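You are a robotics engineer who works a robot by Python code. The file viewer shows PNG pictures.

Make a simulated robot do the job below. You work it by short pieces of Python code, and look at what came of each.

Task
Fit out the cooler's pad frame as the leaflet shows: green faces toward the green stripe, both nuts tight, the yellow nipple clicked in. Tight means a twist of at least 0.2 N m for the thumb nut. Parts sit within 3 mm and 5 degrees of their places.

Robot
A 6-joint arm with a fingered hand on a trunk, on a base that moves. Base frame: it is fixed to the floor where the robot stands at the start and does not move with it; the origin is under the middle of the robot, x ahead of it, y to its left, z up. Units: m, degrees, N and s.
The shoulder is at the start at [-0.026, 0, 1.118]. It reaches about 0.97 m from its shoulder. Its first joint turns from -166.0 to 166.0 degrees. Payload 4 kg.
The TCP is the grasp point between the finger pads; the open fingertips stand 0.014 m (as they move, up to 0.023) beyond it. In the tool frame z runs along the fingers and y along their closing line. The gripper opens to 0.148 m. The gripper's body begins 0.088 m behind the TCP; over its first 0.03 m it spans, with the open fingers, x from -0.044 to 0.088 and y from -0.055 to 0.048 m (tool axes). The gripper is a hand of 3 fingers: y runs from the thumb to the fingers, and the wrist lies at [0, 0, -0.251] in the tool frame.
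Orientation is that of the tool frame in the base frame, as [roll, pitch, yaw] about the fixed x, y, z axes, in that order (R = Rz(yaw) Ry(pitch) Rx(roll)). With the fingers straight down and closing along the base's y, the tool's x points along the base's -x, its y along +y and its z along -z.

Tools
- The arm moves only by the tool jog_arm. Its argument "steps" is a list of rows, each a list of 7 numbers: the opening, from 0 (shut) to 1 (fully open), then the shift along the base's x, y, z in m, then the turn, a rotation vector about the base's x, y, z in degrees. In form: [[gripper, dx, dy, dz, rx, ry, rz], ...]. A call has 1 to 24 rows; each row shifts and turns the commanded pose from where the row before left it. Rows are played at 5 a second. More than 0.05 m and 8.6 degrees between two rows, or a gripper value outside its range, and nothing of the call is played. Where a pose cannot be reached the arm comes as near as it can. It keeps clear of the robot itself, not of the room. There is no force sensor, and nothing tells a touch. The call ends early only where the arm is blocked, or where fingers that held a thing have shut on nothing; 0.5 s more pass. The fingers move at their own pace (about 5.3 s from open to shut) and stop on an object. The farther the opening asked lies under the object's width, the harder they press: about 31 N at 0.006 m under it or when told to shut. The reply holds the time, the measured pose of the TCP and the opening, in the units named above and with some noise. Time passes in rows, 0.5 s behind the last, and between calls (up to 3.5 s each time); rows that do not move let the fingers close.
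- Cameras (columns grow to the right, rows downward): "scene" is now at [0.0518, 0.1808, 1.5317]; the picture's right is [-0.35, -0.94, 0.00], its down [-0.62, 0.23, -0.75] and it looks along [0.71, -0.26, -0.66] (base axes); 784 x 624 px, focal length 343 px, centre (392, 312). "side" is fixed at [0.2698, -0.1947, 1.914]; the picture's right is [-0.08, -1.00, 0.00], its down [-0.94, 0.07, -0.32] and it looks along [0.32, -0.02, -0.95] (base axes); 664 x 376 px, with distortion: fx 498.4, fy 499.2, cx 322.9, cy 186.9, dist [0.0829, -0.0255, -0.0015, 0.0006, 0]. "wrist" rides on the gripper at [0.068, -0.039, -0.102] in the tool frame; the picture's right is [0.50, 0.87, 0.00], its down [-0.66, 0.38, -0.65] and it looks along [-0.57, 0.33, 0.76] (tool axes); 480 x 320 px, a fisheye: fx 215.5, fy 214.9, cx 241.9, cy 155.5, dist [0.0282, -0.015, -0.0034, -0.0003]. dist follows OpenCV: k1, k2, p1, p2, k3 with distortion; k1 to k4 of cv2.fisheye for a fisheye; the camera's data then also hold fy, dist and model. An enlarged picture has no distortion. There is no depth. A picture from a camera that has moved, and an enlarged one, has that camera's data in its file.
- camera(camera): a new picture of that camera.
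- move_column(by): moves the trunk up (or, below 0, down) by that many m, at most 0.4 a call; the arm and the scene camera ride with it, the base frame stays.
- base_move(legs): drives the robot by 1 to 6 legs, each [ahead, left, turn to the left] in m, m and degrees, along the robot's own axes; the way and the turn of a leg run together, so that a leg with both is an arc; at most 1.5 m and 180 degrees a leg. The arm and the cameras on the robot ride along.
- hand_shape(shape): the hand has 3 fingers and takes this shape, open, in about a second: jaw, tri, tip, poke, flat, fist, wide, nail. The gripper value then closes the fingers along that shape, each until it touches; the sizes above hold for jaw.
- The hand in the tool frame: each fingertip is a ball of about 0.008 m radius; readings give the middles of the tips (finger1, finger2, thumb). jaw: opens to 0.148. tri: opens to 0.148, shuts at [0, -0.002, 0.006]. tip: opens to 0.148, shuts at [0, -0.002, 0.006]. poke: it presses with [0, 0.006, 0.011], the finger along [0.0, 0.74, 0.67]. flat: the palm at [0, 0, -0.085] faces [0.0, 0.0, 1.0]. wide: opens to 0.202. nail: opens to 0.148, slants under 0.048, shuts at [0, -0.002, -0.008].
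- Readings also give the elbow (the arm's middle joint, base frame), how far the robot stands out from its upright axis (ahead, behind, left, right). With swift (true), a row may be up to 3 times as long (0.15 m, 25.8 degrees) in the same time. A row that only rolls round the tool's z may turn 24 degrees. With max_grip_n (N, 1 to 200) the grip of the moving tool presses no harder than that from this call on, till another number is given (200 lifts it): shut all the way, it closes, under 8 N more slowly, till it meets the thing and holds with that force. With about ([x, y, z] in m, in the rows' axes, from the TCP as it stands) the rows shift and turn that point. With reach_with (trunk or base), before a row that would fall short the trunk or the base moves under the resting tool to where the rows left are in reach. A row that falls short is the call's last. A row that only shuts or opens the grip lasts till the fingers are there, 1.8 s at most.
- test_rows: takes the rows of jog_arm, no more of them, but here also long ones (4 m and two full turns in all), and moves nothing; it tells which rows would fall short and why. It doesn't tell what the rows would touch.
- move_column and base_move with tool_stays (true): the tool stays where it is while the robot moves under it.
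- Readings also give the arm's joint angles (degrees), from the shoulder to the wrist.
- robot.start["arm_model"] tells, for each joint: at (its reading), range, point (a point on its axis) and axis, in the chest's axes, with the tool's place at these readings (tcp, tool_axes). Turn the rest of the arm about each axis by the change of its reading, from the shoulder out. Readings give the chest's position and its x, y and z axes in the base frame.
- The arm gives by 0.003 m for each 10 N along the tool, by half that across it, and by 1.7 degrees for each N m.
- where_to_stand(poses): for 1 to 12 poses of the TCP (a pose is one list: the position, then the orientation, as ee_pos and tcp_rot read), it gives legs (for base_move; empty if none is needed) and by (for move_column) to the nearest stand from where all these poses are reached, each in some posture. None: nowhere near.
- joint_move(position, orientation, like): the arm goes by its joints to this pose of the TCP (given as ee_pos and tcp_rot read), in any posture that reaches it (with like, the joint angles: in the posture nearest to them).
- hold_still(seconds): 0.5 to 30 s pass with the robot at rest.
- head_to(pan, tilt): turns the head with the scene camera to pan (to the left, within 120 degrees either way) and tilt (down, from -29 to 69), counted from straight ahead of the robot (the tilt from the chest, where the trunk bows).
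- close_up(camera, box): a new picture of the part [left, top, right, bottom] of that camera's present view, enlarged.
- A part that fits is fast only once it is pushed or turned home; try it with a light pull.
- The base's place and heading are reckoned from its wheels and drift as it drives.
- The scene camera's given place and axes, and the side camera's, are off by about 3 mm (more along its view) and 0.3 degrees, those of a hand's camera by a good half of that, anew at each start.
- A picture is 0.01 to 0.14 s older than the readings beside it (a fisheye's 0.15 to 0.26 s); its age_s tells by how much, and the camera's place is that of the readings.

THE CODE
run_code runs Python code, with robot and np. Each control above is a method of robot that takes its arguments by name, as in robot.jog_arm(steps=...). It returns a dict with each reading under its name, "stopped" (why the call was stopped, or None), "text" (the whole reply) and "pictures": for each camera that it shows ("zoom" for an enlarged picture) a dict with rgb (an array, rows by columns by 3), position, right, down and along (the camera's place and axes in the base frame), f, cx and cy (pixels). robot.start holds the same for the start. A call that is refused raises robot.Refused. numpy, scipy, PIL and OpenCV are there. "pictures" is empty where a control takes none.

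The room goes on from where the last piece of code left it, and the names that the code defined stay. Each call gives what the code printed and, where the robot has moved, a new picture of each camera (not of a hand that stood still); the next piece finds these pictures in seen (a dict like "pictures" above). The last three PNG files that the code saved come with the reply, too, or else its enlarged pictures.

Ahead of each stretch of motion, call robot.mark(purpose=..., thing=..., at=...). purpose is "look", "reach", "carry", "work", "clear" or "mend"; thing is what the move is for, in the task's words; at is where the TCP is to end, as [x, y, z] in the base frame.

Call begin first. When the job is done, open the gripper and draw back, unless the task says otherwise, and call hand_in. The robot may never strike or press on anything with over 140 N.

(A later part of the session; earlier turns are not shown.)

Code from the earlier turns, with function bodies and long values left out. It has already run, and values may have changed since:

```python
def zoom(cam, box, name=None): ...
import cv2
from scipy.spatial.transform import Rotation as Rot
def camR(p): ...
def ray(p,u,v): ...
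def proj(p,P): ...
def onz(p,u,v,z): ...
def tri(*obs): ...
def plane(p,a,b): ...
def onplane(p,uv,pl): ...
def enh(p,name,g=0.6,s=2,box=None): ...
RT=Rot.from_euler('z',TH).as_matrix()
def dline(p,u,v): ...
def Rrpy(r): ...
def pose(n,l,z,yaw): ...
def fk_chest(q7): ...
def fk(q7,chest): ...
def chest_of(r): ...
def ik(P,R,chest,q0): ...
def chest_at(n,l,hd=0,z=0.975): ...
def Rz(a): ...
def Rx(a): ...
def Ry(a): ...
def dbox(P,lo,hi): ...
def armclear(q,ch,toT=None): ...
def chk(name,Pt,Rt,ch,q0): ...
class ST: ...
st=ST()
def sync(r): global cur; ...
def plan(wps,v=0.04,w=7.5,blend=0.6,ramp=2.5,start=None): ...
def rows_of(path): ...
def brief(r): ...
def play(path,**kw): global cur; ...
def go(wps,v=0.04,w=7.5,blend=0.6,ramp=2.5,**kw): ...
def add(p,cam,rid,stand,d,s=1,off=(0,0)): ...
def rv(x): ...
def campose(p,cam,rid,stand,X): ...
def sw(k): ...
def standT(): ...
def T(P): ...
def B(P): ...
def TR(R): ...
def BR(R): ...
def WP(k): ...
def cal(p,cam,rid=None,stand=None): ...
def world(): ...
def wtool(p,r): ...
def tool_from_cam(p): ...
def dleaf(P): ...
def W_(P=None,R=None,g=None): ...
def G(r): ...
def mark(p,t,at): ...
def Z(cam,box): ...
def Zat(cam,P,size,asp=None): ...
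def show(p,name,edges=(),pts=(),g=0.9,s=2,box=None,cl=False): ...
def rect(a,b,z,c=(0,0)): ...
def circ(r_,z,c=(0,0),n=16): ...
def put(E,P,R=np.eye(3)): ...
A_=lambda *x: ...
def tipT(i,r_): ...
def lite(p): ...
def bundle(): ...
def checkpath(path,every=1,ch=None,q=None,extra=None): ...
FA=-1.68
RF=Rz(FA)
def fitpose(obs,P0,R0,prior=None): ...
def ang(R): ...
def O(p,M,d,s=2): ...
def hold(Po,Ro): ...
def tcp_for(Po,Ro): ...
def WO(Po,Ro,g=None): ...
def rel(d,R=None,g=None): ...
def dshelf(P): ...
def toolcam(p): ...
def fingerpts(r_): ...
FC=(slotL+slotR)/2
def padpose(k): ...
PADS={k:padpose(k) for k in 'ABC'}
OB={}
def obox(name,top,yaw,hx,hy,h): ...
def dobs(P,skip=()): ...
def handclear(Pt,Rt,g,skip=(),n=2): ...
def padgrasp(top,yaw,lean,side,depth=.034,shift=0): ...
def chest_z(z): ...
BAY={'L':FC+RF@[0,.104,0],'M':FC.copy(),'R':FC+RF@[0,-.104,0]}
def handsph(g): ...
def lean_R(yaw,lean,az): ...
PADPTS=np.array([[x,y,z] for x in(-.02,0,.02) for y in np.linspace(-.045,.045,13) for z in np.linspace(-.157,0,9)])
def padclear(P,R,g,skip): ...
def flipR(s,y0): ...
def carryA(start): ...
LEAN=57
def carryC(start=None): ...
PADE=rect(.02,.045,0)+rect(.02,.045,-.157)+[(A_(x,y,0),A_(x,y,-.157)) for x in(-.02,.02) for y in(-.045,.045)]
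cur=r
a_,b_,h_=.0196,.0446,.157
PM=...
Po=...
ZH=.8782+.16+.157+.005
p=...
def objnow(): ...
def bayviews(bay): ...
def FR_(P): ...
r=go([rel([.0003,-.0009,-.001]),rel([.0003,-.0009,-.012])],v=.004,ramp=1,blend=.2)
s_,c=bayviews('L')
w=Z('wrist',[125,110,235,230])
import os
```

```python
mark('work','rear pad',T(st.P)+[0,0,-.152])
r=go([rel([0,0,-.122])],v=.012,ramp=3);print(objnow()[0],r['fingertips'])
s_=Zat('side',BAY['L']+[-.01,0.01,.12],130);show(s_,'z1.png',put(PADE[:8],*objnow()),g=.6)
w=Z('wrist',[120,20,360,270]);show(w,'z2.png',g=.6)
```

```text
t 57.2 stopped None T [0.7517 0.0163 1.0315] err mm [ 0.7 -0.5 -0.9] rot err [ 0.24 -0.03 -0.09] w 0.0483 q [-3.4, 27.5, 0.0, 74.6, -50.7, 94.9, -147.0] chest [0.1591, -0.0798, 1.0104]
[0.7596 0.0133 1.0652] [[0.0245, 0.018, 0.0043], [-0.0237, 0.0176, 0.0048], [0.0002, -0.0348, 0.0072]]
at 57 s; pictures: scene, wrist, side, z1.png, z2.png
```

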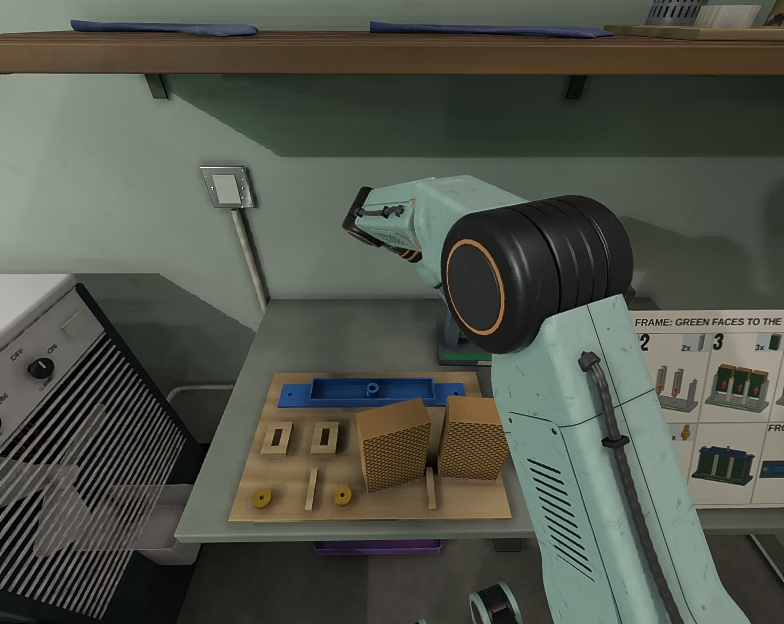

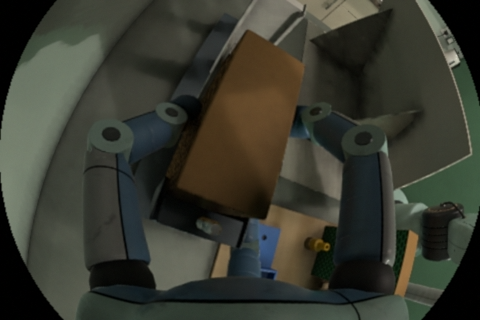

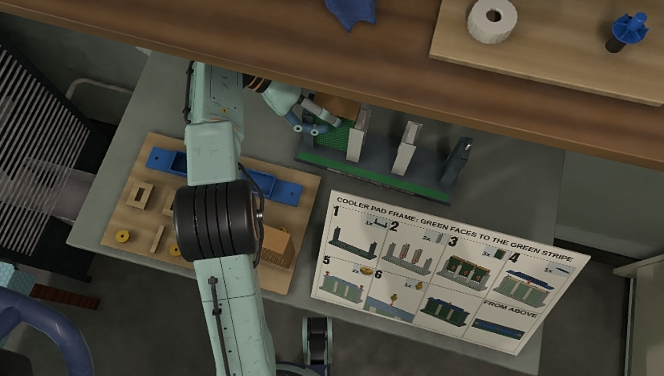

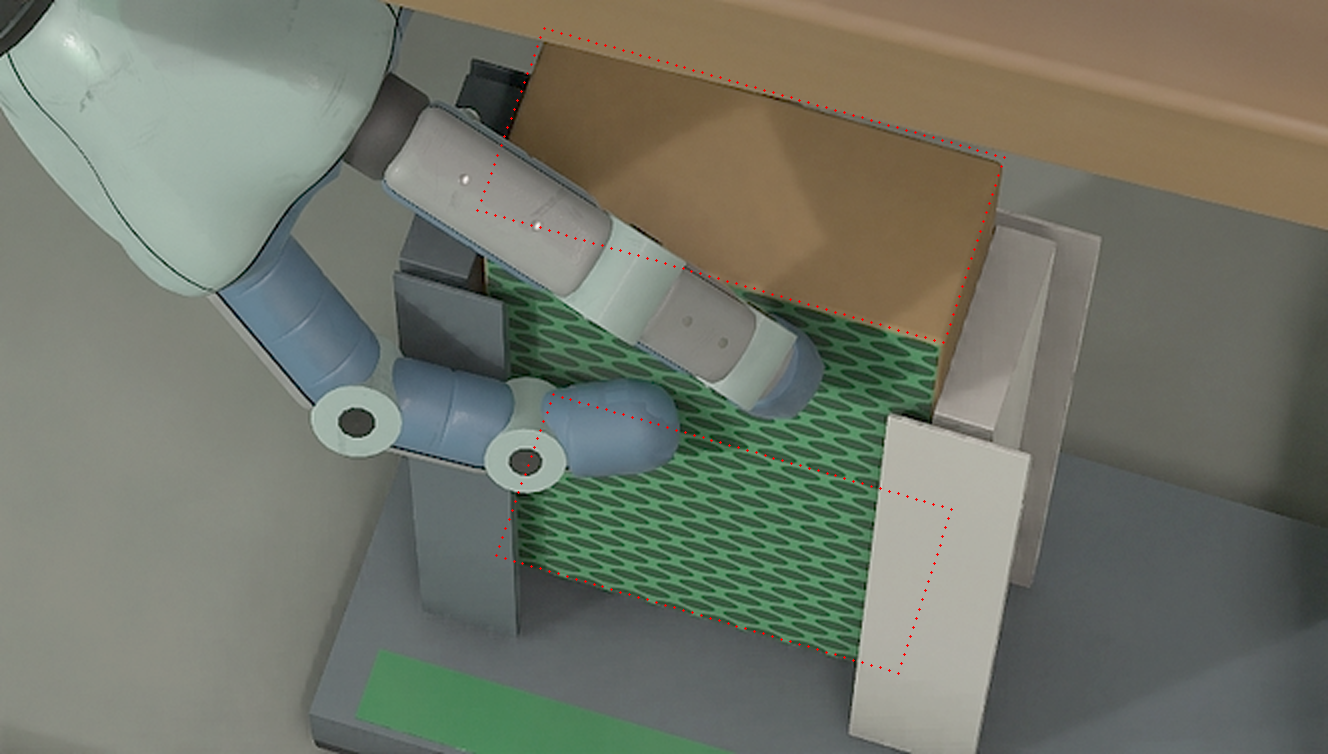

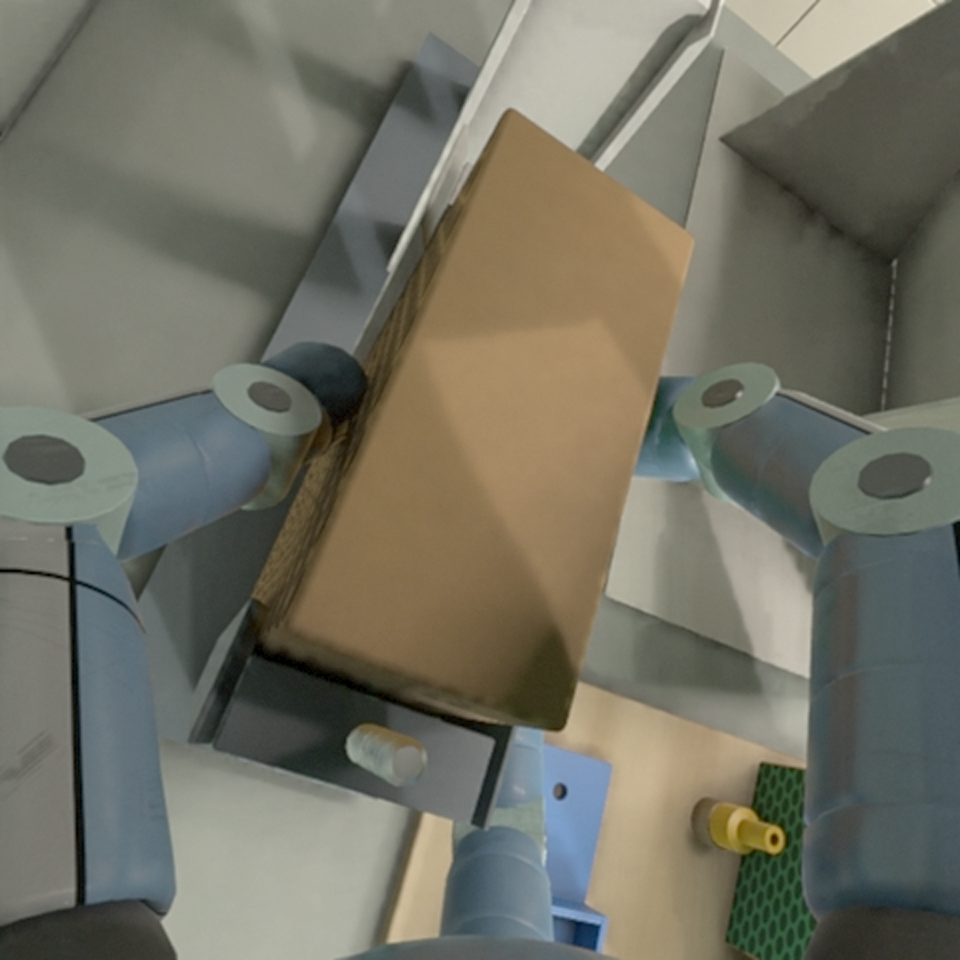

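```python
r=go([rel([0,0,-.0305])],v=.007,ramp=2);print(objnow()[0],r['fingertips'])
s_=Zat('side',BAY['L']+[-.01,0.01,.10],130);show(s_,'z1.png',put(PADE[:8],*objnow()),g=.6)
assert abs(T(r['ee_pos'])[2]-T(st.P)[2])<.004
mark('clear','rear pad',T(st.P)+[0,0,.065])
r=play([(st.P,st.R,G(.047))]);print(r['fingertips'])
s_=Zat('side',BAY['L']+[-.01,0.01,.10],130);show(s_,'z2.png',put(PADE[:8],*objnow()),g=.6)
obox('C',BAY['L']+[0,0,.157],FA,.02,.045,.157)
g0=T(st.P);y0=PADS['A'][1]
gP,gR=padgrasp(*PADS['A'],LEAN,1,.033,.001);lat=Rz(y0)@[0,1,0];nor=Rz(y0)@[1,0,0]
p=plan([W_(g0+[-.001,0,.068],None,G(.05)),W_([.68,.07,1.078]),W_([.55,.21,1.07],gR),W_(gP+lat*.062+[0,0,.045],gR,G(.05))],v=.04,blend=.35)
q=checkpath(p,1,extra=lambda P,R,g:handclear(P,R,g))
```

```text
t 59.1 stopped None T [0.7511 0.0163 1.0028] err mm [ 0.2 -0.4  0.9] rot err [-0.07 -0.3  -0.27] w 0.0484 q [-3.5, 29.2, 0.0, 76.8, -50.6, 92.5, -143.7] chest [0.159, -0.0798, 1.0104]
[0.7596 0.0133 1.0347] [[0.0202, 0.0165, 0.0037], [-0.0201, 0.0166, 0.0041], [-0.0004, -0.0341, 0.0056]]
t 60.5 stopped None T [0.7513 0.0168 1.0017] err mm [ 0.3  0.  -0.2] rot err [ 0.24 -0.03 -0.19] w 0.0783 q [-3.4, 29.2, 0.0, 76.8, -50.5, 92.4, -143.9] chest [0.1591, -0.0798, 1.0104]
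[[0.0397, 0.0236, 0.0067], [-0.0398, 0.0229, 0.0061], [0.0, -0.0468, 0.0065]]
0 [0.751 0.017 1.01 ] [  -3.   29.   76.  -51.   93. -145.] ok [0.086, 0.122, 0.174] hand 0.161 C/f10:4 postL/f10:5
1 [0.75  0.017 1.034] [  -4.   27.   75.  -51.   95. -147.] ok [0.077, 0.113, 0.18] hand 0.156 C/f10:5 postL/f10:6
2 [0.745 0.021 1.066] [  -4.   25.   73.  -51.   98. -150.] ok [0.064, 0.099, 0.19] hand 0.153 postL/f10:11 C/f10:12
3 [0.717 0.042 1.074] [  -8.   22.   77.  -50.  100. -147.] ok [0.063, 0.098, 0.209] hand 0.149 studL/f20:17 C/f20:28
4 [0.685 0.066 1.077] [ -12.   20.   81.  -49.  102. -143.] ok [0.067, 0.102, 0.227] hand 0.148 studL/f20:17 postL/f20:28
5 [0.657 0.094 1.077] [ -17.   18.   85.  -48.  103. -140.] ok [0.077, 0.114, 0.245] hand 0.148 postL/f20:41 studL/f20:48
6 [0.63  0.124 1.075] [ -22.   16.   88.  -48.  103. -137.] ok [0.092, 0.131, 0.264] hand 0.15 postL/f20:74 A/f11:79
7 [0.603 0.153 1.073] [ -28.   15.   91.  -47.  104. -135.] ok [0.111, 0.153, 0.284] hand 0.152 A/f11:57 B/f10:74
8 [0.576 0.182 1.072] [ -33.   15.   92.  -46.  106. -133.] ok [0.131, 0.179, 0.303] hand 0.154 A/f11:37 B/f10:79
9 [0.548 0.208 1.068] [ -39.   15.   94.  -45.  107. -130.] ok [0.156, 0.208, 0.319] hand 0.16 A/f11:15 B/f00:89
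10 [0.513 0.224 1.058] [ -43.   15.   96.  -42.  108. -125.] ok [0.187, 0.238, 0.331] hand 0.178 A/f10:-9 B/f00:89
11 [0.48  0.237 1.048] [ -47.   16.   98.  -39.  108. -120.] ok [0.215, 0.266, 0.341] hand 0.201 A/f10:11 B/f00:92
12 [0.458 0.245 1.041] [ -50.   16.   99.  -37.  109. -118.] ok [0.231, 0.283, 0.348] hand 0.217 A/f20:22 B/f00:100
13 [0.452 0.247 1.039] [ -51.   17.   99.  -37.  109. -117.] ok [0.234, 0.288, 0.35] hand 0.222 A/f20:18 B/f00:103
at 61 s; pictures: scene, wrist, side, z1.png, z2.png
```

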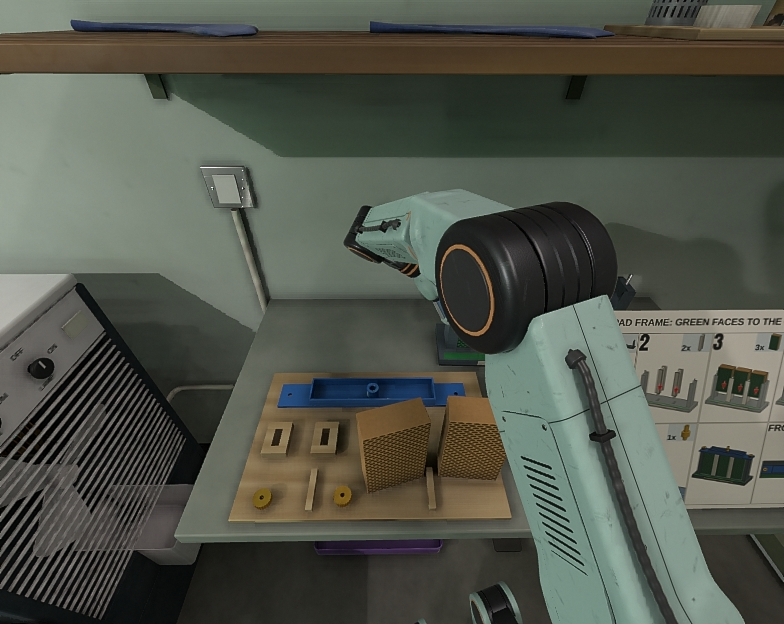

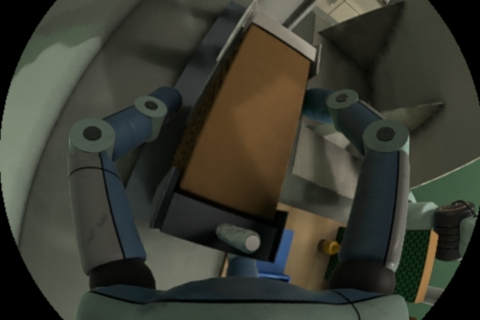

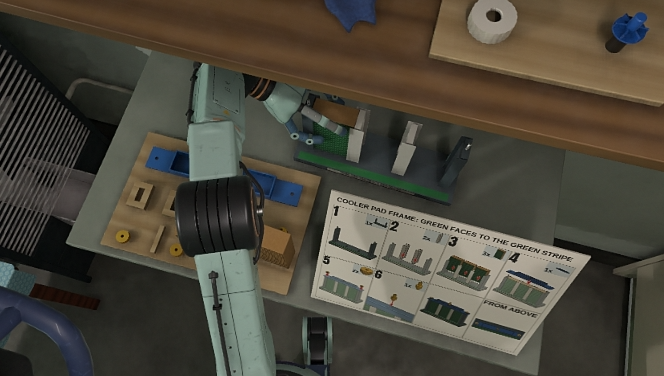

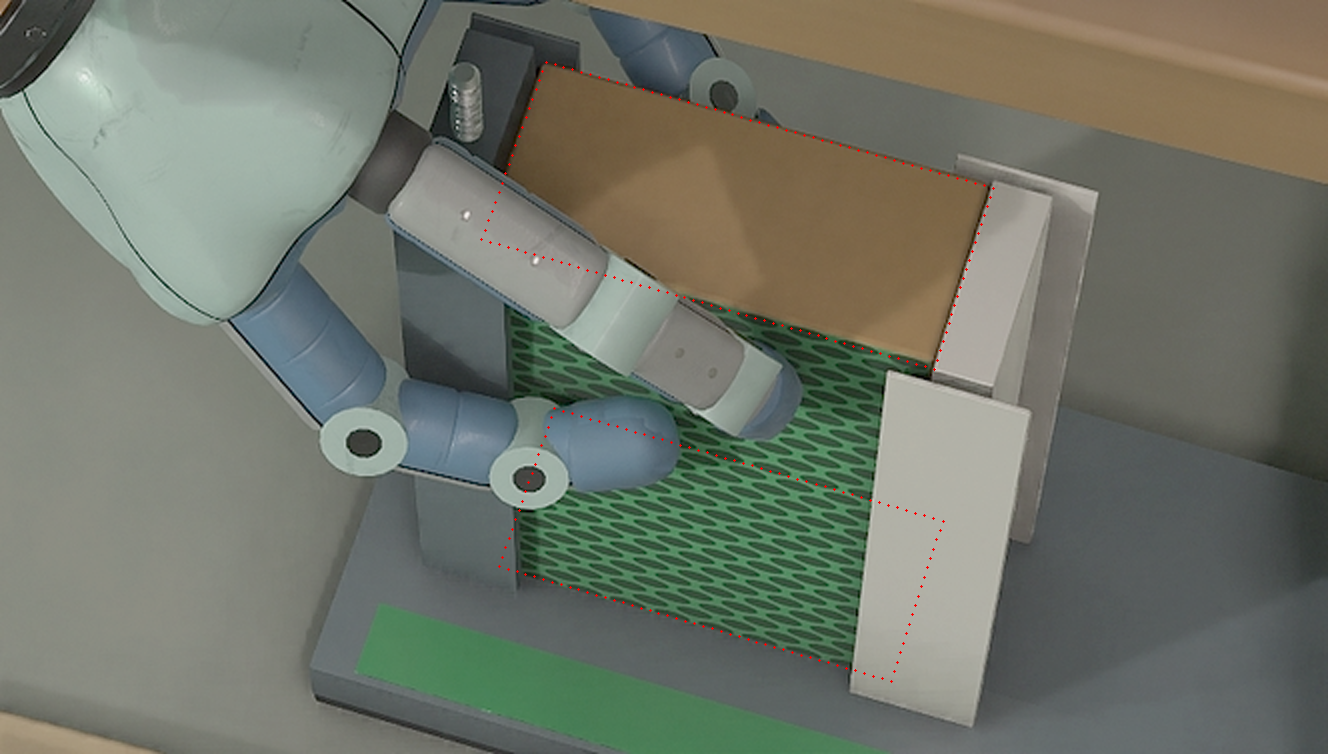

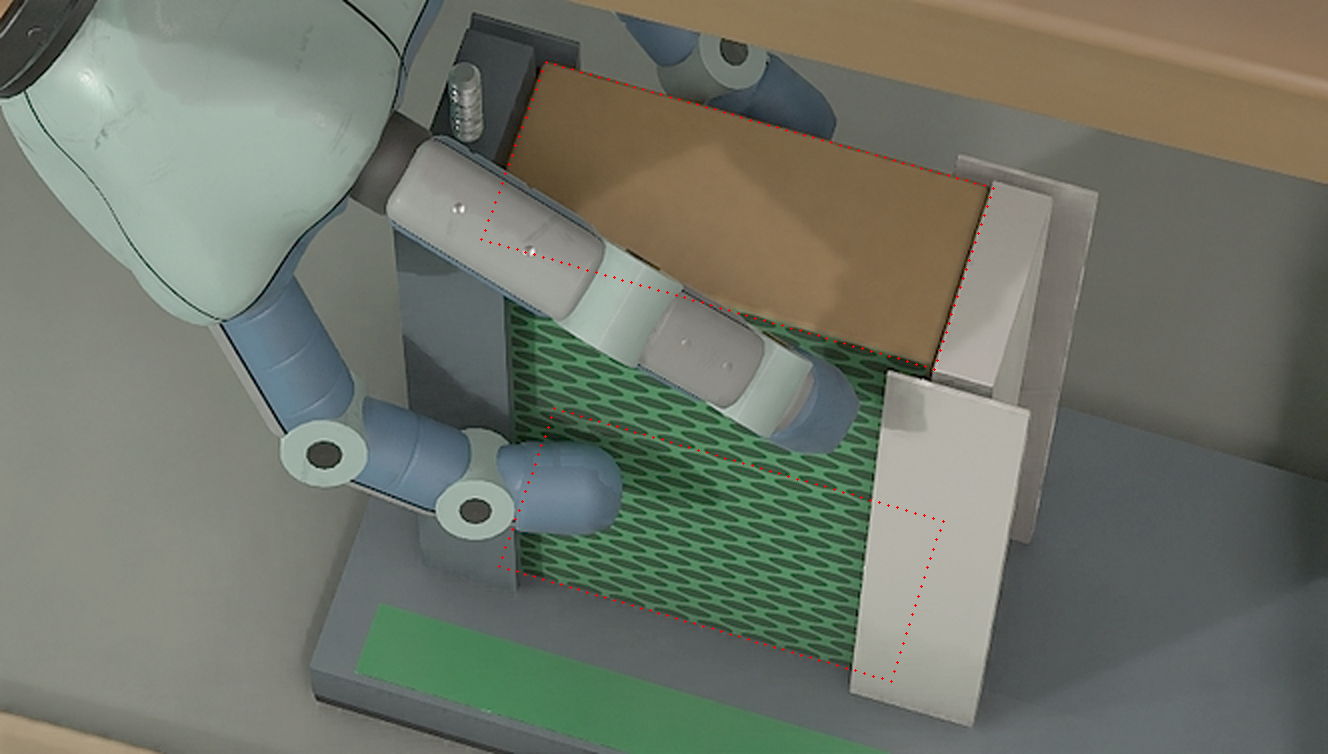

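```python
def dense(path,start=None):
    pr=start or (st.P,st.R,st.g)
    for p in path:
        for t in(.25,.5,.75,1): yield pr[0]*(1-t)+p[0]*t,rv(Rot.from_matrix(p[1]@pr[1].T).as_rotvec()*t)@pr[1],pr[2]*(1-t)+p[2]*t
        pr=p
def minclear(path,skip=(),body=None,start=None):
    best={}
    for i,(P,R,g) in enumerate(dense(path,start)):
        Pt,Rt=T(P),TR(R);C,Rr,tag=handsph(g)
        for k,v in dobs(C@Rt.T+Pt,skip).items(): best[k]=min(best.get(k,(9,0)),(round(float((v-Rr).min()),4),i//4))
        if body is not None:
            for k,v in dobs((body@st.hR.T+st.hP)@Rt.T+Pt,skip).items(): best['held-'+k]=min(best.get('held-'+k,(9,0)),(round(float(v.min()),4),i//4))
    out=sorted((v,k) for k,v in best.items());print('min clear',out[:4]);return out[0][0][0]
gP,gR=padgrasp(*PADS['A'],LEAN,1,.0325,.002)
p=plan([W_(g0+[-.001,0,.068],None,G(.05)),W_([.68,.07,1.08]),W_([.53,.225,1.08],gR),W_(gP+lat*.062+[0,0,.066],gR,G(.052))],v=.04,blend=.35)
p+=plan([W_(gP,gR,G(.048))],v=.022,start=p[-1],ramp=2)
assert minclear(p)>.003
mark('reach','front-left pad',gP)
r=play(p)
w=Z('wrist',[130,20,350,240]);show(w,'z1.png',put(PADE[:4],PADS['A'][0],Rz(y0)))
s_=Zat('side',gP+[0,.0,.0],130);show(s_,'z2.png',put(PADE[:4],PADS['A'][0],Rz(y0)),g=.7)
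```

```text
min clear [((0.0018, 10), 'A'), ((0.0036, 0), 'C'), ((0.0051, 0), 'postL'), ((0.0063, 0), 'divL')]
Traceback (most recent call last):
  File "code57", line 18, in <module>
    assert minclear(p)>.003
           ^^^^^^^^^^^^^^^^
AssertionError
at 61 s; pictures: none, as the robot has not moved
```

```python
p=plan([W_(g0+[-.001,0,.068],None,G(.05)),W_([.68,.07,1.082]),W_([.53,.232,1.088],gR),W_(gP+lat*.066+[0,0,.076],gR,G(.052))],v=.04,blend=.35)
p+=plan([W_(gP,gR,G(.048))],v=.022,start=p[-1],ramp=2)
assert minclear(p)>.003
t=robot.test_rows(steps=rows_of(p))['text'];print(t);assert t.startswith('every')
mark('reach','front-left pad',gP)
r=play(p)
w=Z('wrist',[130,20,350,240]);show(w,'z1.png',put(PADE[:4],PADS['A'][0],Rz(y0)))
s_=Zat('side',gP+[0,.0,.0],130);show(s_,'z2.png',put(PADE[:4],PADS['A'][0],Rz(y0)),g=.7)
```

```text
min clear [((0.0036, 0), 'C'), ((0.005, 20), 'A'), ((0.0051, 0), 'postL'), ((0.0063, 0), 'divL')]
every row is in reach
fingertips at the last pose, as now bent (base frame): [[0.481, -0.009, 1.025], [0.485, 0.034, 0.958], [0.553, 0.007, 0.991]]
t 65.3 stopped None T [0.4681 0.1882 0.9951] err mm [-0.3 -0.5  0.9] rot err [-0.07 -0.13 -0.04] w 0.0798 q [-45.4, 13.5, 0.0, 111.5, -39.0, 98.6, -114.4] chest [0.1591, -0.0798, 1.0104]
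at 65 s; pictures: scene, wrist, side, z1.png, z2.png
```

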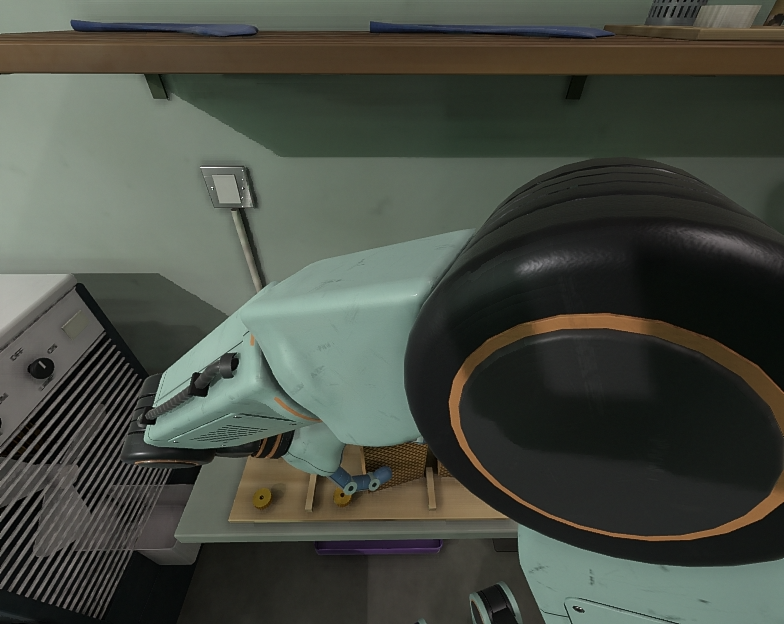

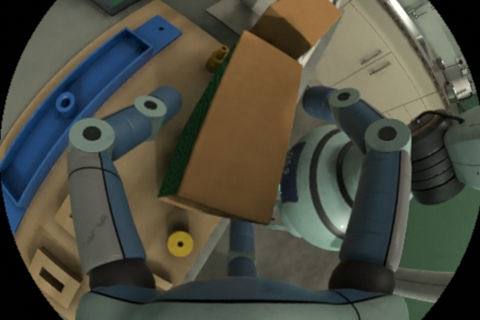

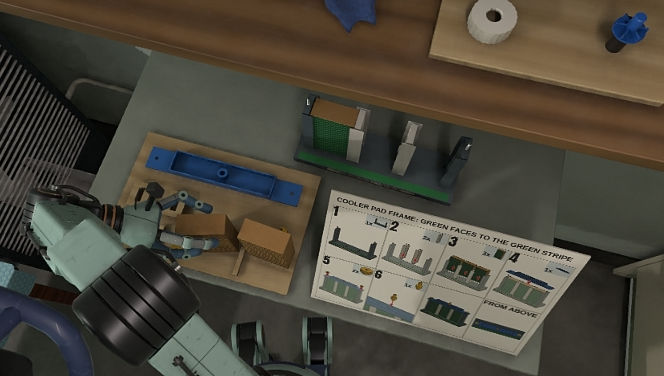

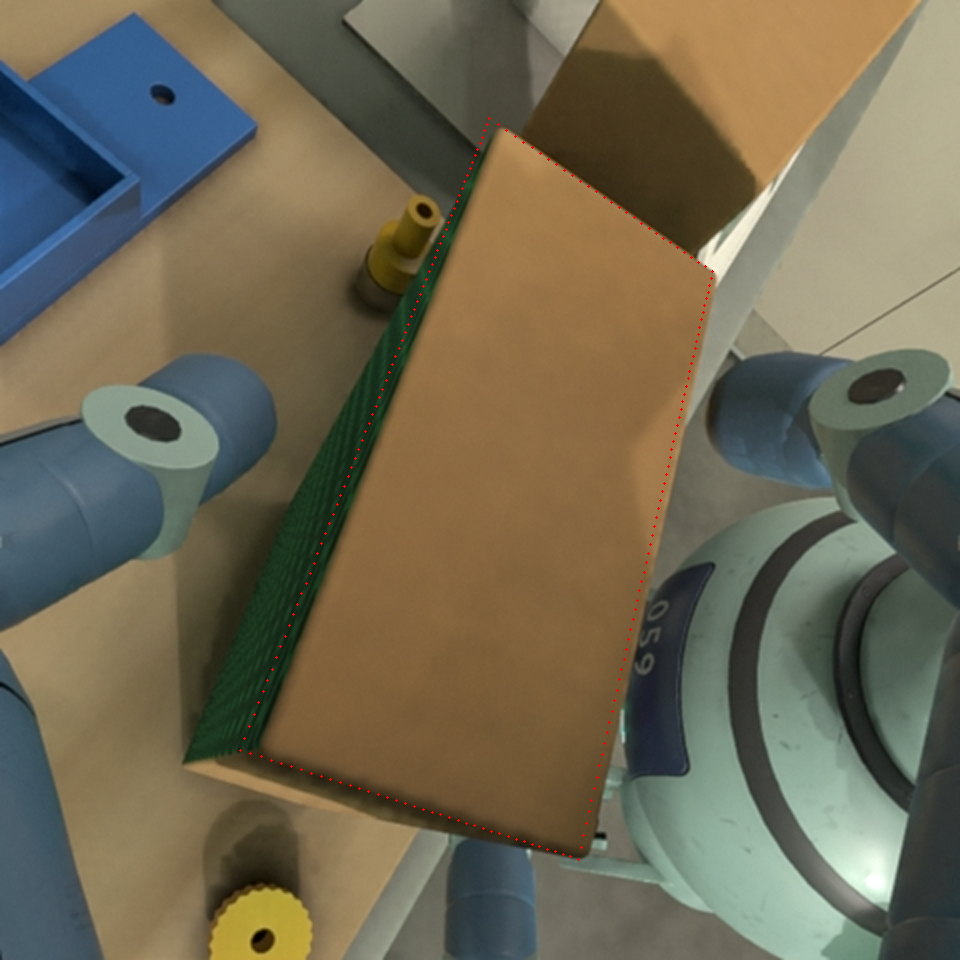

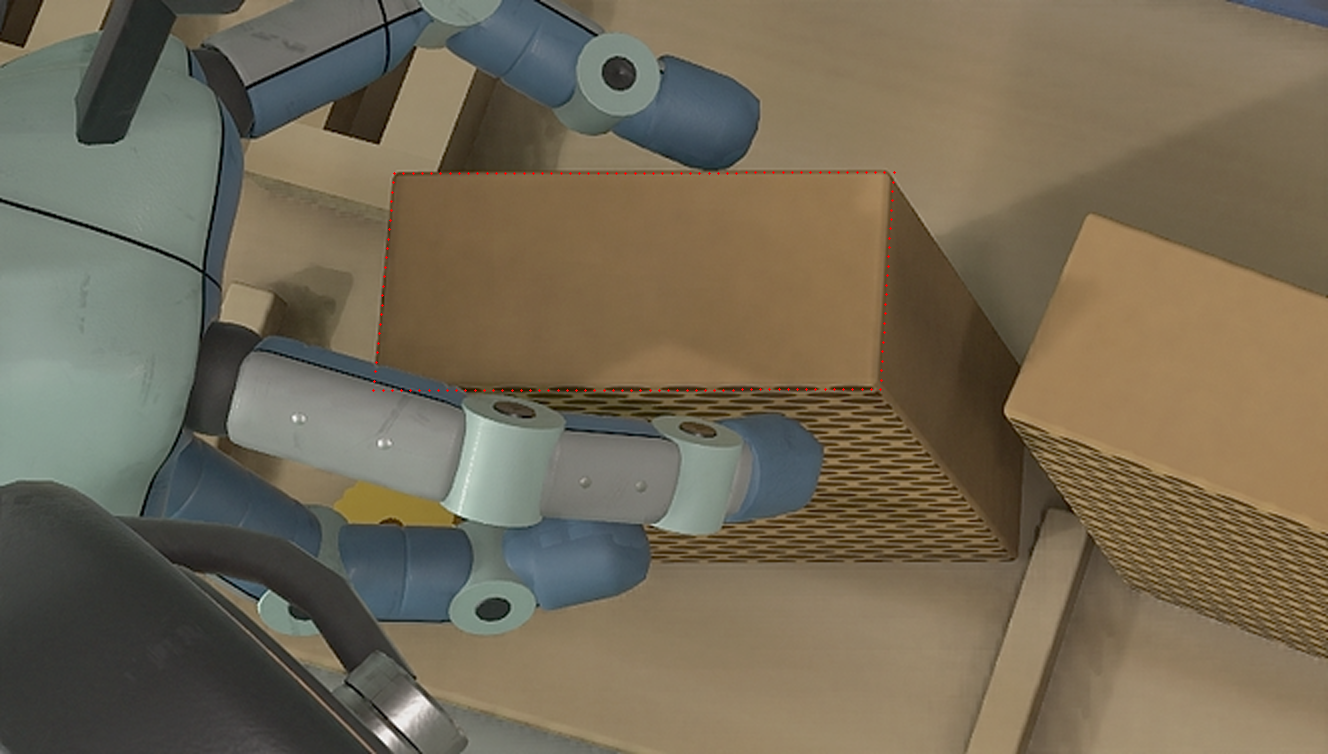

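```python
P,R,_=W_(gP+[-.0004,0,0],gR)
r=play([(P,R,G(.041)),(P,R,G(.0325))],max_grip_n=18);print(r['fingertips'])
hold(PADS['A'][0],Rz(y0-1.5));OB.pop('A')
def flip_path(y0,pts):
    return plan([W_(P,flipR(s,y0)) for P,s in pts],v=.03,w=8.2,blend=.6)
pf=flip_path(y0,[(gP+[0,.002,.04],0.0),([.475,.197,1.07],.12),([.50,.19,1.08],.4),([.53,.17,1.10],.7),([.585,.13,1.125],.96),([.684,.068,1.128],1)])
q=checkpath(pf,2,extra=lambda P,R,g:padclear(P,R,G(.036),()));minclear(pf,body=PADPTS)
cp,cR=chest_of(cur)
for dl in(-.15,-.18):
    ch=(cp+RT@[0,dl,0],cR);print(dl)
    for bay in 'MR':
        for n in(.70,BAY[bay][0]): chk(f'{bay} {n:.2f}',*tcp_for([n,BAY[bay][1],ZH],Rz(180+FA)),ch,[40,30,0,50,60,110,0])
        chk(f'{bay} end',*tcp_for(BAY[bay]+[0,0,.157],Rz(180+FA)),ch,[40,30,0,50,60,110,0])
    P_,R_=padgrasp(*PADS['B'],LEAN,1,.0325,.002)
    chk('B',P_,R_,ch,[-40,10,0,100,-40,100,-110]);chk('B pre',P_+[0,.0,.075],R_,ch,[-40,10,0,100,-40,100,-110])
```

```text
t 67.2 stopped None T [0.468  0.1883 0.9951] err mm [ 0.  -0.4  0.9] rot err [-0.07 -0.13 -0.04] w 0.048 q [-45.4, 13.5, 0.0, 111.5, -39.0, 98.6, -114.4] chest [0.1592, -0.0798, 1.0104]
[[0.0152, 0.0161, 0.0012], [-0.0154, 0.0167, 0.0019], [-0.0002, -0.0351, 0.0063]]
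0 [0.468 0.189 1.001] [ -45.   13.  111.  -39.   99. -115.] ok [0.227, 0.282, 0.327] hand 0.248 pad-table:6 B/f00:39
2 [0.469 0.192 1.038] [ -46.    9.  108.  -38.  103. -115.] ok [0.219, 0.269, 0.33] hand 0.212 pad-B:26 B/f00:51
4 [0.473 0.195 1.061] [ -44.    5.  105.  -35.  102. -107.] ok [0.179, 0.239, 0.329] hand 0.187 pad-B:36 B/f00:64
6 [0.479 0.196 1.072] [-40.   1. 102. -31.  99. -98.] ok [0.14, 0.211, 0.323] hand 0.18 pad-B:41 B/f00:69
8 [0.485 0.194 1.074] [-36.  -1. 102. -25.  95. -89.] ok [0.107, 0.185, 0.313] hand 0.162 pad-B:37 B/f00:70
10 [0.492 0.192 1.077] [-31.  -5. 102. -20.  90. -80.] ok [0.083, 0.169, 0.302] hand 0.144 pad-B:36 B/f20:67
12 [0.499 0.19  1.079] [-26.  -9. 104. -15.  84. -71.] ok [0.071, 0.163, 0.29] hand 0.132 pad-B:35 B/f20:62
14 [0.506 0.186 1.084] [-19. -11. 104.  -7.  81. -66.] ok [0.051, 0.144, 0.266] hand 0.117 pad-B:37 B/f20:57
16 [0.513 0.181 1.089] [-11. -12. 105.   2.  79. -62.] ok [0.036, 0.124, 0.237] hand 0.104 pad-B:40 B/f20:54
18 [0.52  0.177 1.093] [ -3. -14. 106.  12.  77. -58.] ok [0.035, 0.114, 0.209] hand 0.098 pad-B:44 B/f20:53
20 [0.527 0.172 1.098] [  5. -16. 109.  22.  74. -53.] ok [0.043, 0.113, 0.184] hand 0.098 pad-B:46 B/f20:54
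22 [0.54  0.163 1.104] [ 14. -15. 109.  32.  77. -50.] ok [0.026, 0.099, 0.157] hand 0.094 pad-B:47 B/f20:58
24 [0.555 0.152 1.112] [ 22. -12. 109.  41.  82. -46.] ok [0.019, 0.08, 0.133] hand 0.078 pad-B:49 B/f20:66
26 [0.571 0.14  1.119] [ 29.  -9. 110.  50.  85. -40.] ok [0.03, 0.074, 0.113] hand 0.056 pad-B:52 leaf/lobe:76
28 [0.592 0.125 1.125] [ 34.  -6. 109.  56.  88. -34.] ok [0.044, 0.072, 0.097] hand 0.036 pad-B:61 leaf/lobe:56
30 [0.641 0.095 1.127] [ 38.   2. 101.  58.  92. -31.] ok [0.039, 0.048, 0.101] hand 0.034 pad-postL:80 leaf/side:54
32 [0.679 0.071 1.128] [ 40.   9.  92.  60.  95. -28.] ok [0.033, 0.042, 0.114] hand 0.055 pad-postL:46 postL/f11:61
33 [0.684 0.068 1.128] [ 40.  10.  91.  60.  95. -27.] ok [0.032, 0.042, 0.116] hand 0.059 pad-postL:42 studL/f10:59
min clear [((0.0013, 0), 'held-table'), ((0.0226, 0), 'held-B'), ((0.0406, 0), 'B'), ((0.0421, 33), 'held-postL')]
-0.15
M 0.70         [ 40.  14.  79.  60. 101. -21.] ok (np.float64(0.002), np.float64(0.011), np.float64(0.154))
M 0.76         [ 38.  23.  63.  62. 102. -15.] ok (np.float64(0.009), np.float64(0.016), np.float64(0.148))
M end          [ 36.  29.  81.  60.  89. -34.] ok (np.float64(0.077), np.float64(0.088), np.float64(0.059))
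R 0.70         [ 51.  22.  69.  59. 111. -25.] ok (np.float64(0.009), np.float64(0.016), np.float64(0.148))
R 0.75         [ 48.  31.  52.  62. 113. -16.] ok (np.float64(0.017), np.float64(0.029), np.float64(0.133))
R end          [ 46.  35.  72.  57.  98. -37.] ok (np.float64(0.09), np.float64(0.1), np.float64(0.051))
B              [ -39.   23.   94.  -28.  108. -109.] ok (np.float64(0.181), np.float64(0.222), np.float64(0.209))
B pre          [ -40.   18.   88.  -30.  118. -114.] BAD 0.000 (np.float64(0.149), np.float64(0.192), np.float64(0.229))
-0.18
M 0.70         [ 37.  12.  81.  61.  98. -19.] ok (np.float64(0.003), np.float64(0.01), np.float64(0.154))
M 0.76         [ 35.  22.  65.  62.  99. -14.] ok (np.float64(0.006), np.float64(0.014), np.float64(0.15))
M end          [ 33.  28.  83.  61.  86. -33.] ok (np.float64(0.076), np.float64(0.086), np.float64(0.06))
R 0.70         [ 48.  19.  72.  59. 108. -24.] ok (np.float64(0.007), np.float64(0.014), np.float64(0.15))
R 0.75         [ 46.  28.  56.  62. 109. -17.] ok (np.float64(0.017), np.float64(0.024), np.float64(0.139))
R end          [ 43.  33.  76.  58.  95. -36.] ok (np.float64(0.085), np.float64(0.095), np.float64(0.054))
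B              [ -40.   27.   88.  -28.  111. -109.] ok (np.float64(0.184), np.float64(0.225), np.float64(0.201))
B pre          [ -41.   22.   82.  -29.  121. -113.] BAD 0.000 (np.float64(0.149), np.float64(0.192), np.float64(0.221))
at 67 s; pictures: scene, wrist, side
```

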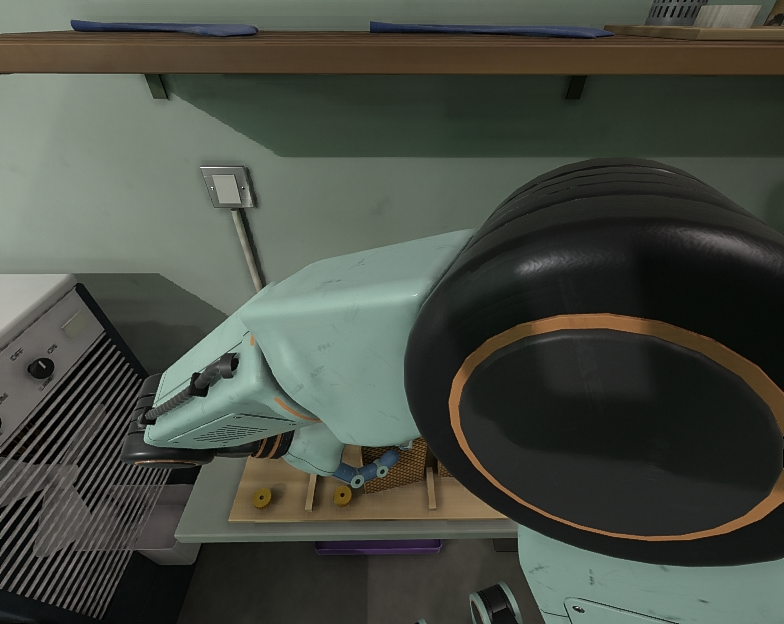

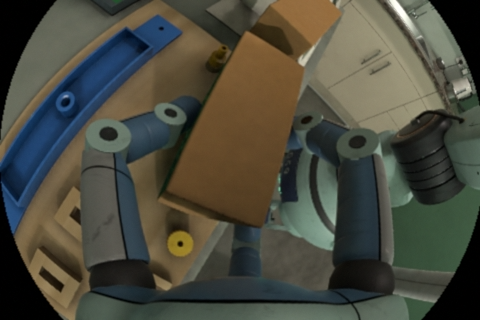

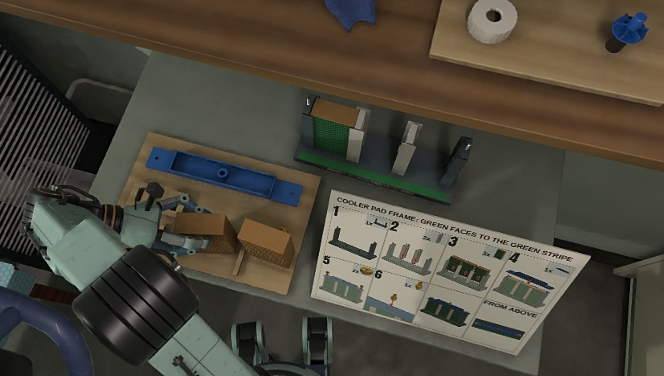

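```python
t=robot.test_rows(steps=rows_of(pf)[:24])['text'];print(t);assert t.startswith('every')
mark('carry','front-left pad',[.765,-.092,1.003])
r=play(pf,max_grip_n=14);print(r['fingertips'])
w=Z('wrist',[130,20,350,240]);show(w,'z1.png',g=.8)
s_=Zat('side',objnow()[0]+[0,0,-.06],130);show(s_,'z2.png',put(PADE[:8],*objnow()),g=.7)
c=Zat('scene',objnow()[0]+[0,0,-.07],190);show(c,'z3.png',g=.7,s=1.5)
```

```text
every row is in reach
fingertips at the last pose, as now bent (base frame): [[0.579, -0.024, 1.119], [0.591, -0.049, 1.105], [0.539, -0.048, 1.092]]
t 71.1 stopped None T [0.5123 0.1799 1.0882] err mm [-0.5 -1.5 -0.3] rot err [ 0.03  0.17 -0.46] w 0.0502 q [-10.6, -12.5, 0.0, 104.6, 2.4, 79.0, -61.4] chest [0.1591, -0.0798, 1.0104]
t 75.4 stopped None T [0.682  0.068  1.1279] err mm [-2.  -0.  -0.1] rot err [-0.19  0.22 -0.25] w 0.0483 q [40.0, 9.6, 0.0, 91.5, 59.7, 95.1, -27.2] chest [0.1591, -0.0798, 1.0104]
[[0.023, 0.0168, 0.0047], [-0.0243, 0.0183, 0.0049], [-0.0002, -0.0351, 0.0063]]
at 75 s; pictures: scene, wrist, side, z1.png, z2.png, z3.png
```

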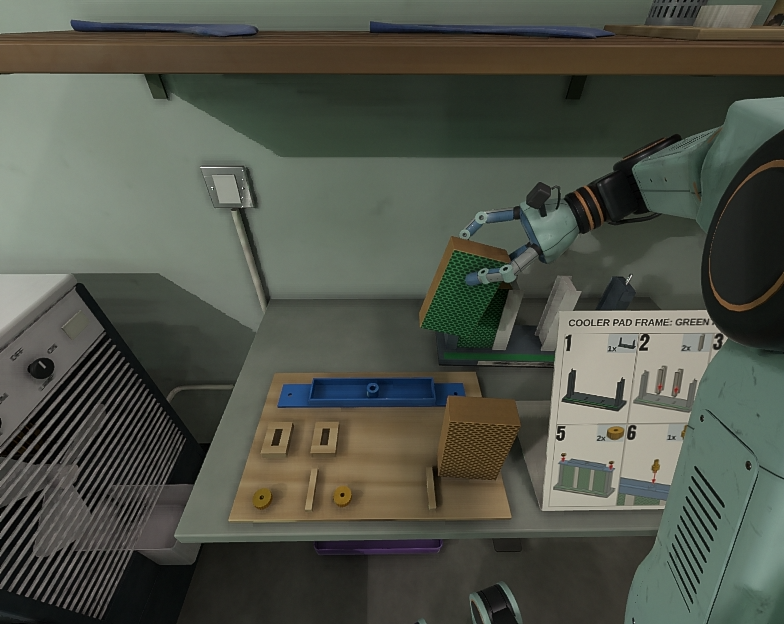

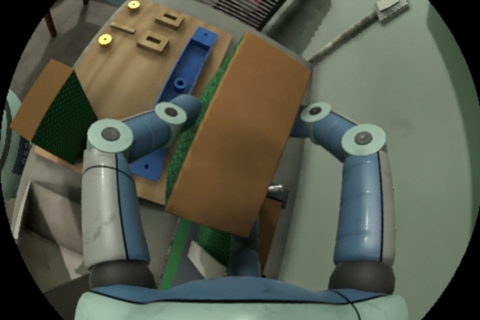

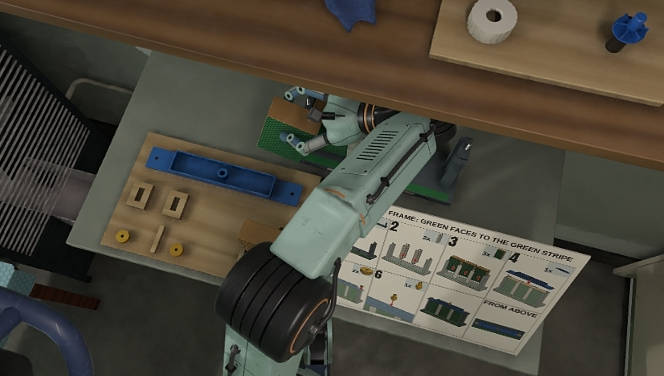

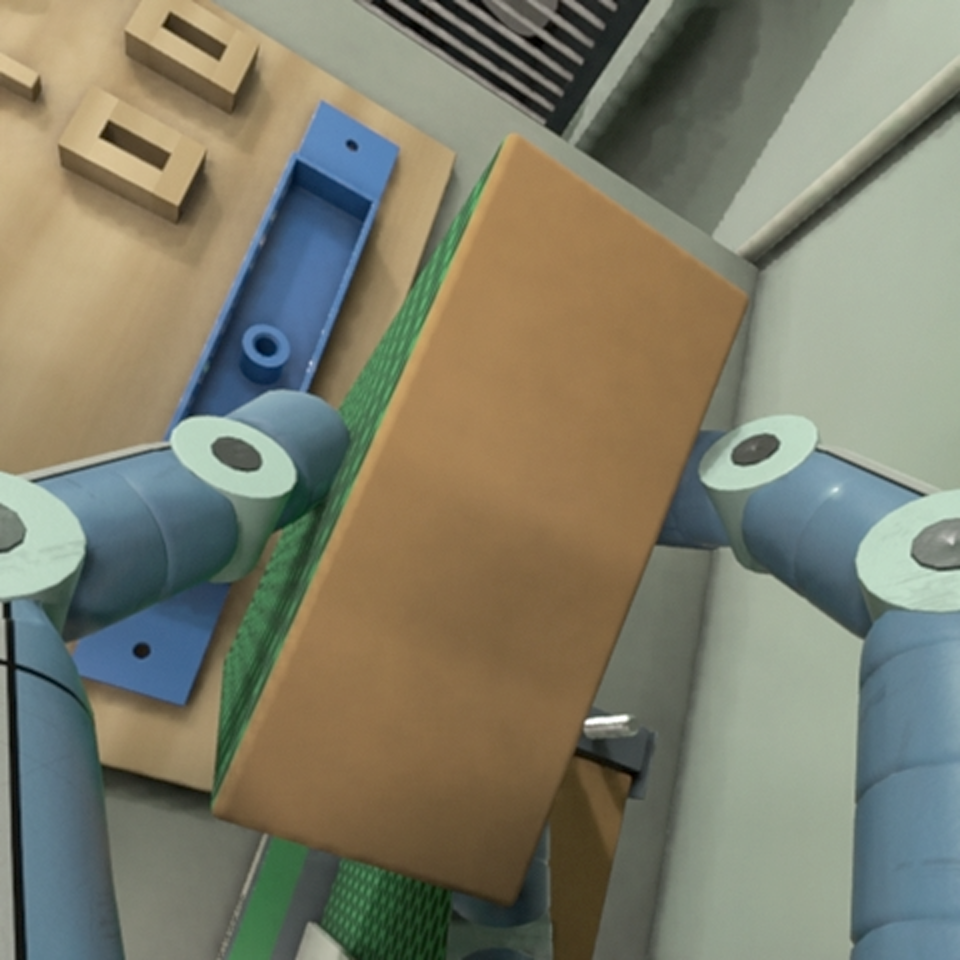

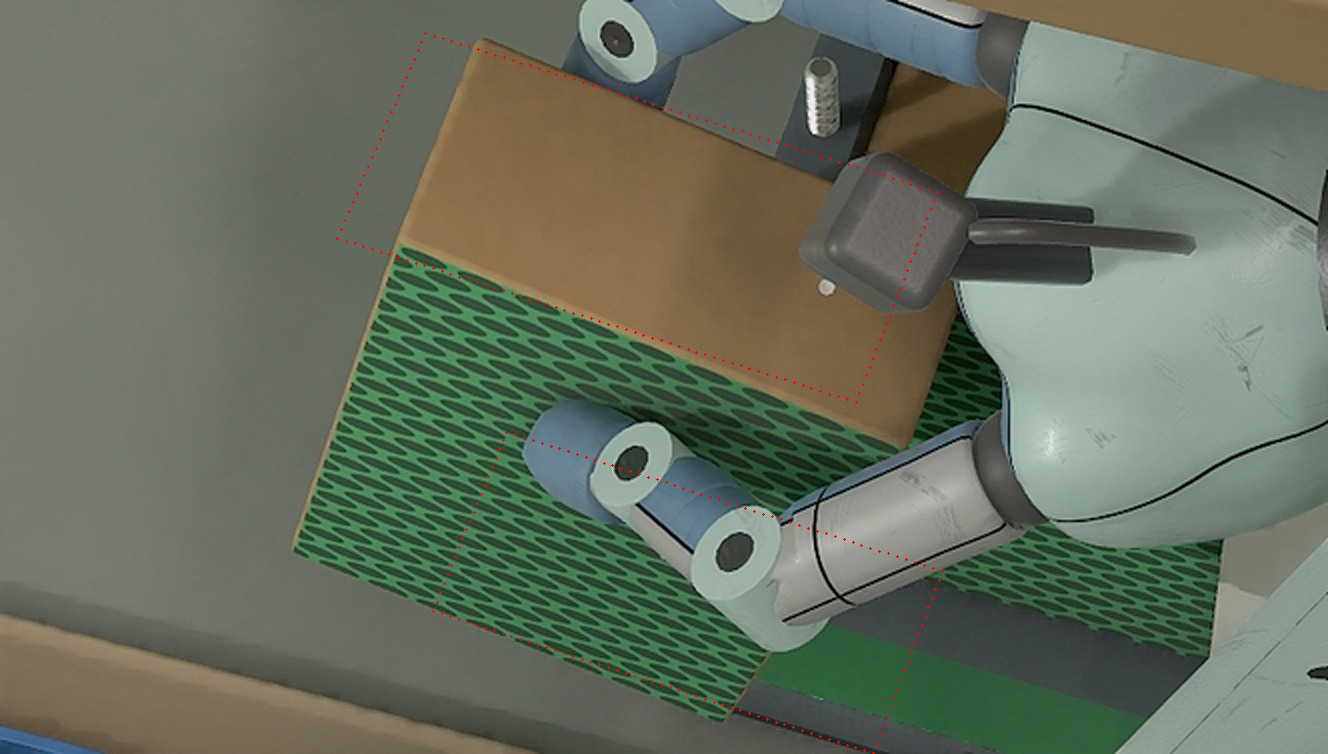

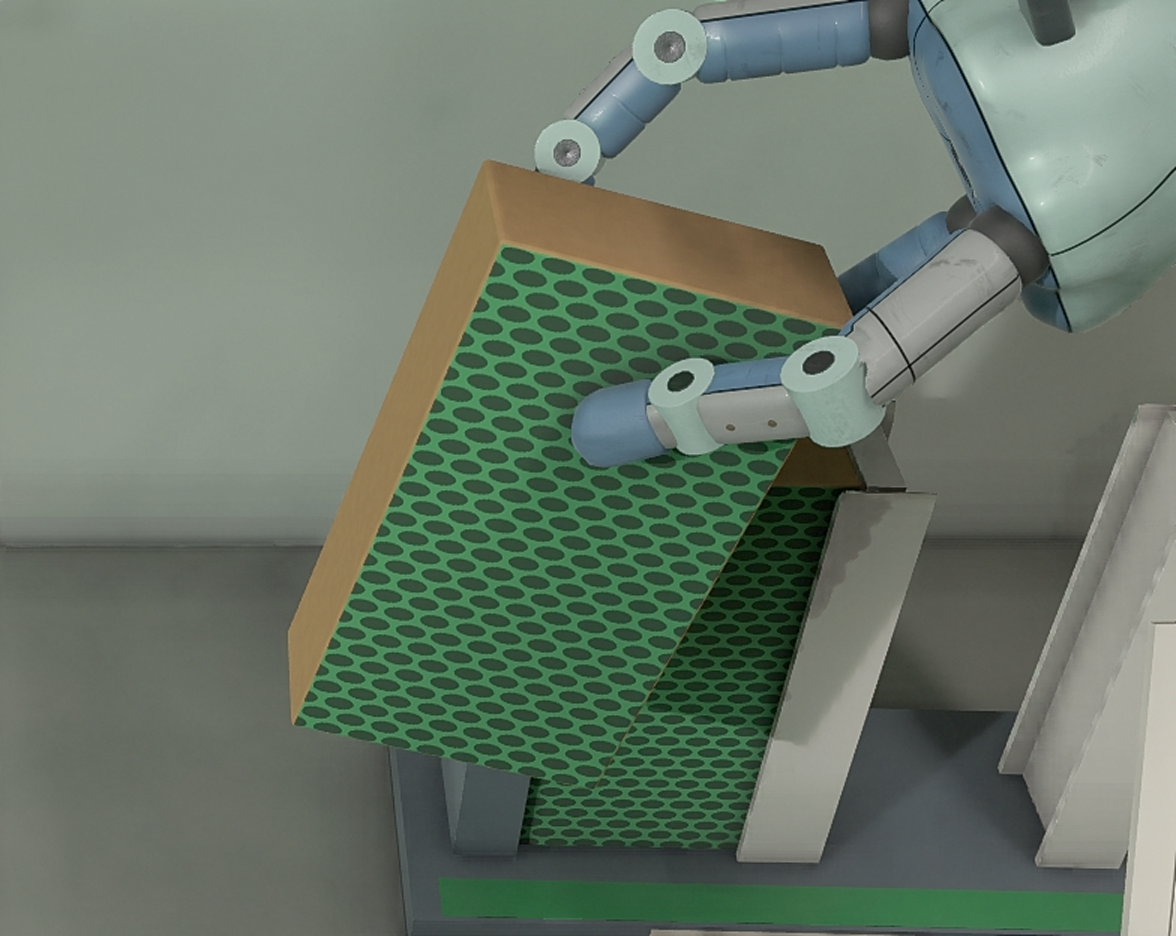

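```python
# the pad's own axes are now taken with green toward -n
ow=O(w,PM,{'FL':(511,131),'BL':(749,297),'BR':(513,907),'FR':(212,813),'bFR':(224,657)})
os_=O(s_,PM,{'BL':(481,37),'FL':(398,242),'FR':(906,451),'bFL':(291,548),'bFR':(724,723)})
oc=O(c,PM,{'BL':(487,158),'FL':(501,243),'BR':(822,244),'bFL':(293,724),'bBL':(287,633)},1.5)
for ob in(ow,os_,oc,ow+os_+oc):
    Po,Ro=fitpose(ob,A_(.675,.06,1.16),Rx(12));print(Po,ang(Ro),Po+Ro@[0,0,-h_])
hold(Po,Ro)
Pt,Rt=T(st.P),TR(st.R)
print('tips in pad axes',[((Pt+Rt@np.array(t)-Po)@Ro*1000).round(1) for t in cur['fingertips']],'hand axis in pad',Ro.T@Rt[:,2],np.degrees(np.arccos(-(Ro.T@Rt[:,2])[2])))
w_b=Z('wrist',[130,20,350,240]);print(np.abs(cv2.GaussianBlur(w_b['rgb'],(5,5),0).astype(int)-cv2.GaussianBlur(w['rgb'],(5,5),0)).max())
```

```text
res mm [0.1 0.2 0.5 0.3 0.1]
[0.6738 0.0604 1.1578] [15.41  0.04 -2.2 ] [0.6745 0.1021 1.0065]
res mm [0.  0.1 0.1 0.  0. ]
[0.6737 0.0607 1.1572] [14.36 -0.27 -2.3 ] [0.6752 0.0996 1.0051]
res mm [0.7 0.5 0.2 0.2 0.3]
[0.674  0.0602 1.1573] [14.49  0.01 -1.4 ] [0.6744 0.0995 1.0053]
res mm [0.5 0.6 0.4 0.3 2.4 0.1 0.2 0.2 0.8 0.6 0.8 0.7 0.5 0.9 0.9]
[0.6737 0.0606 1.1575] [14.56 -0.02 -2.11] [0.6744 0.1001 1.0056]
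tips in pad axes [array([ 26.8,  20.4, -18.4]), array([ 28.7, -14.4, -50.4]), array([-24.9,   3.9, -35.3])] hand axis in pad [-0.0037  0.6748 -0.738 ] 42.44149789617707
37
at 75 s; pictures: 205_zoom.png
```

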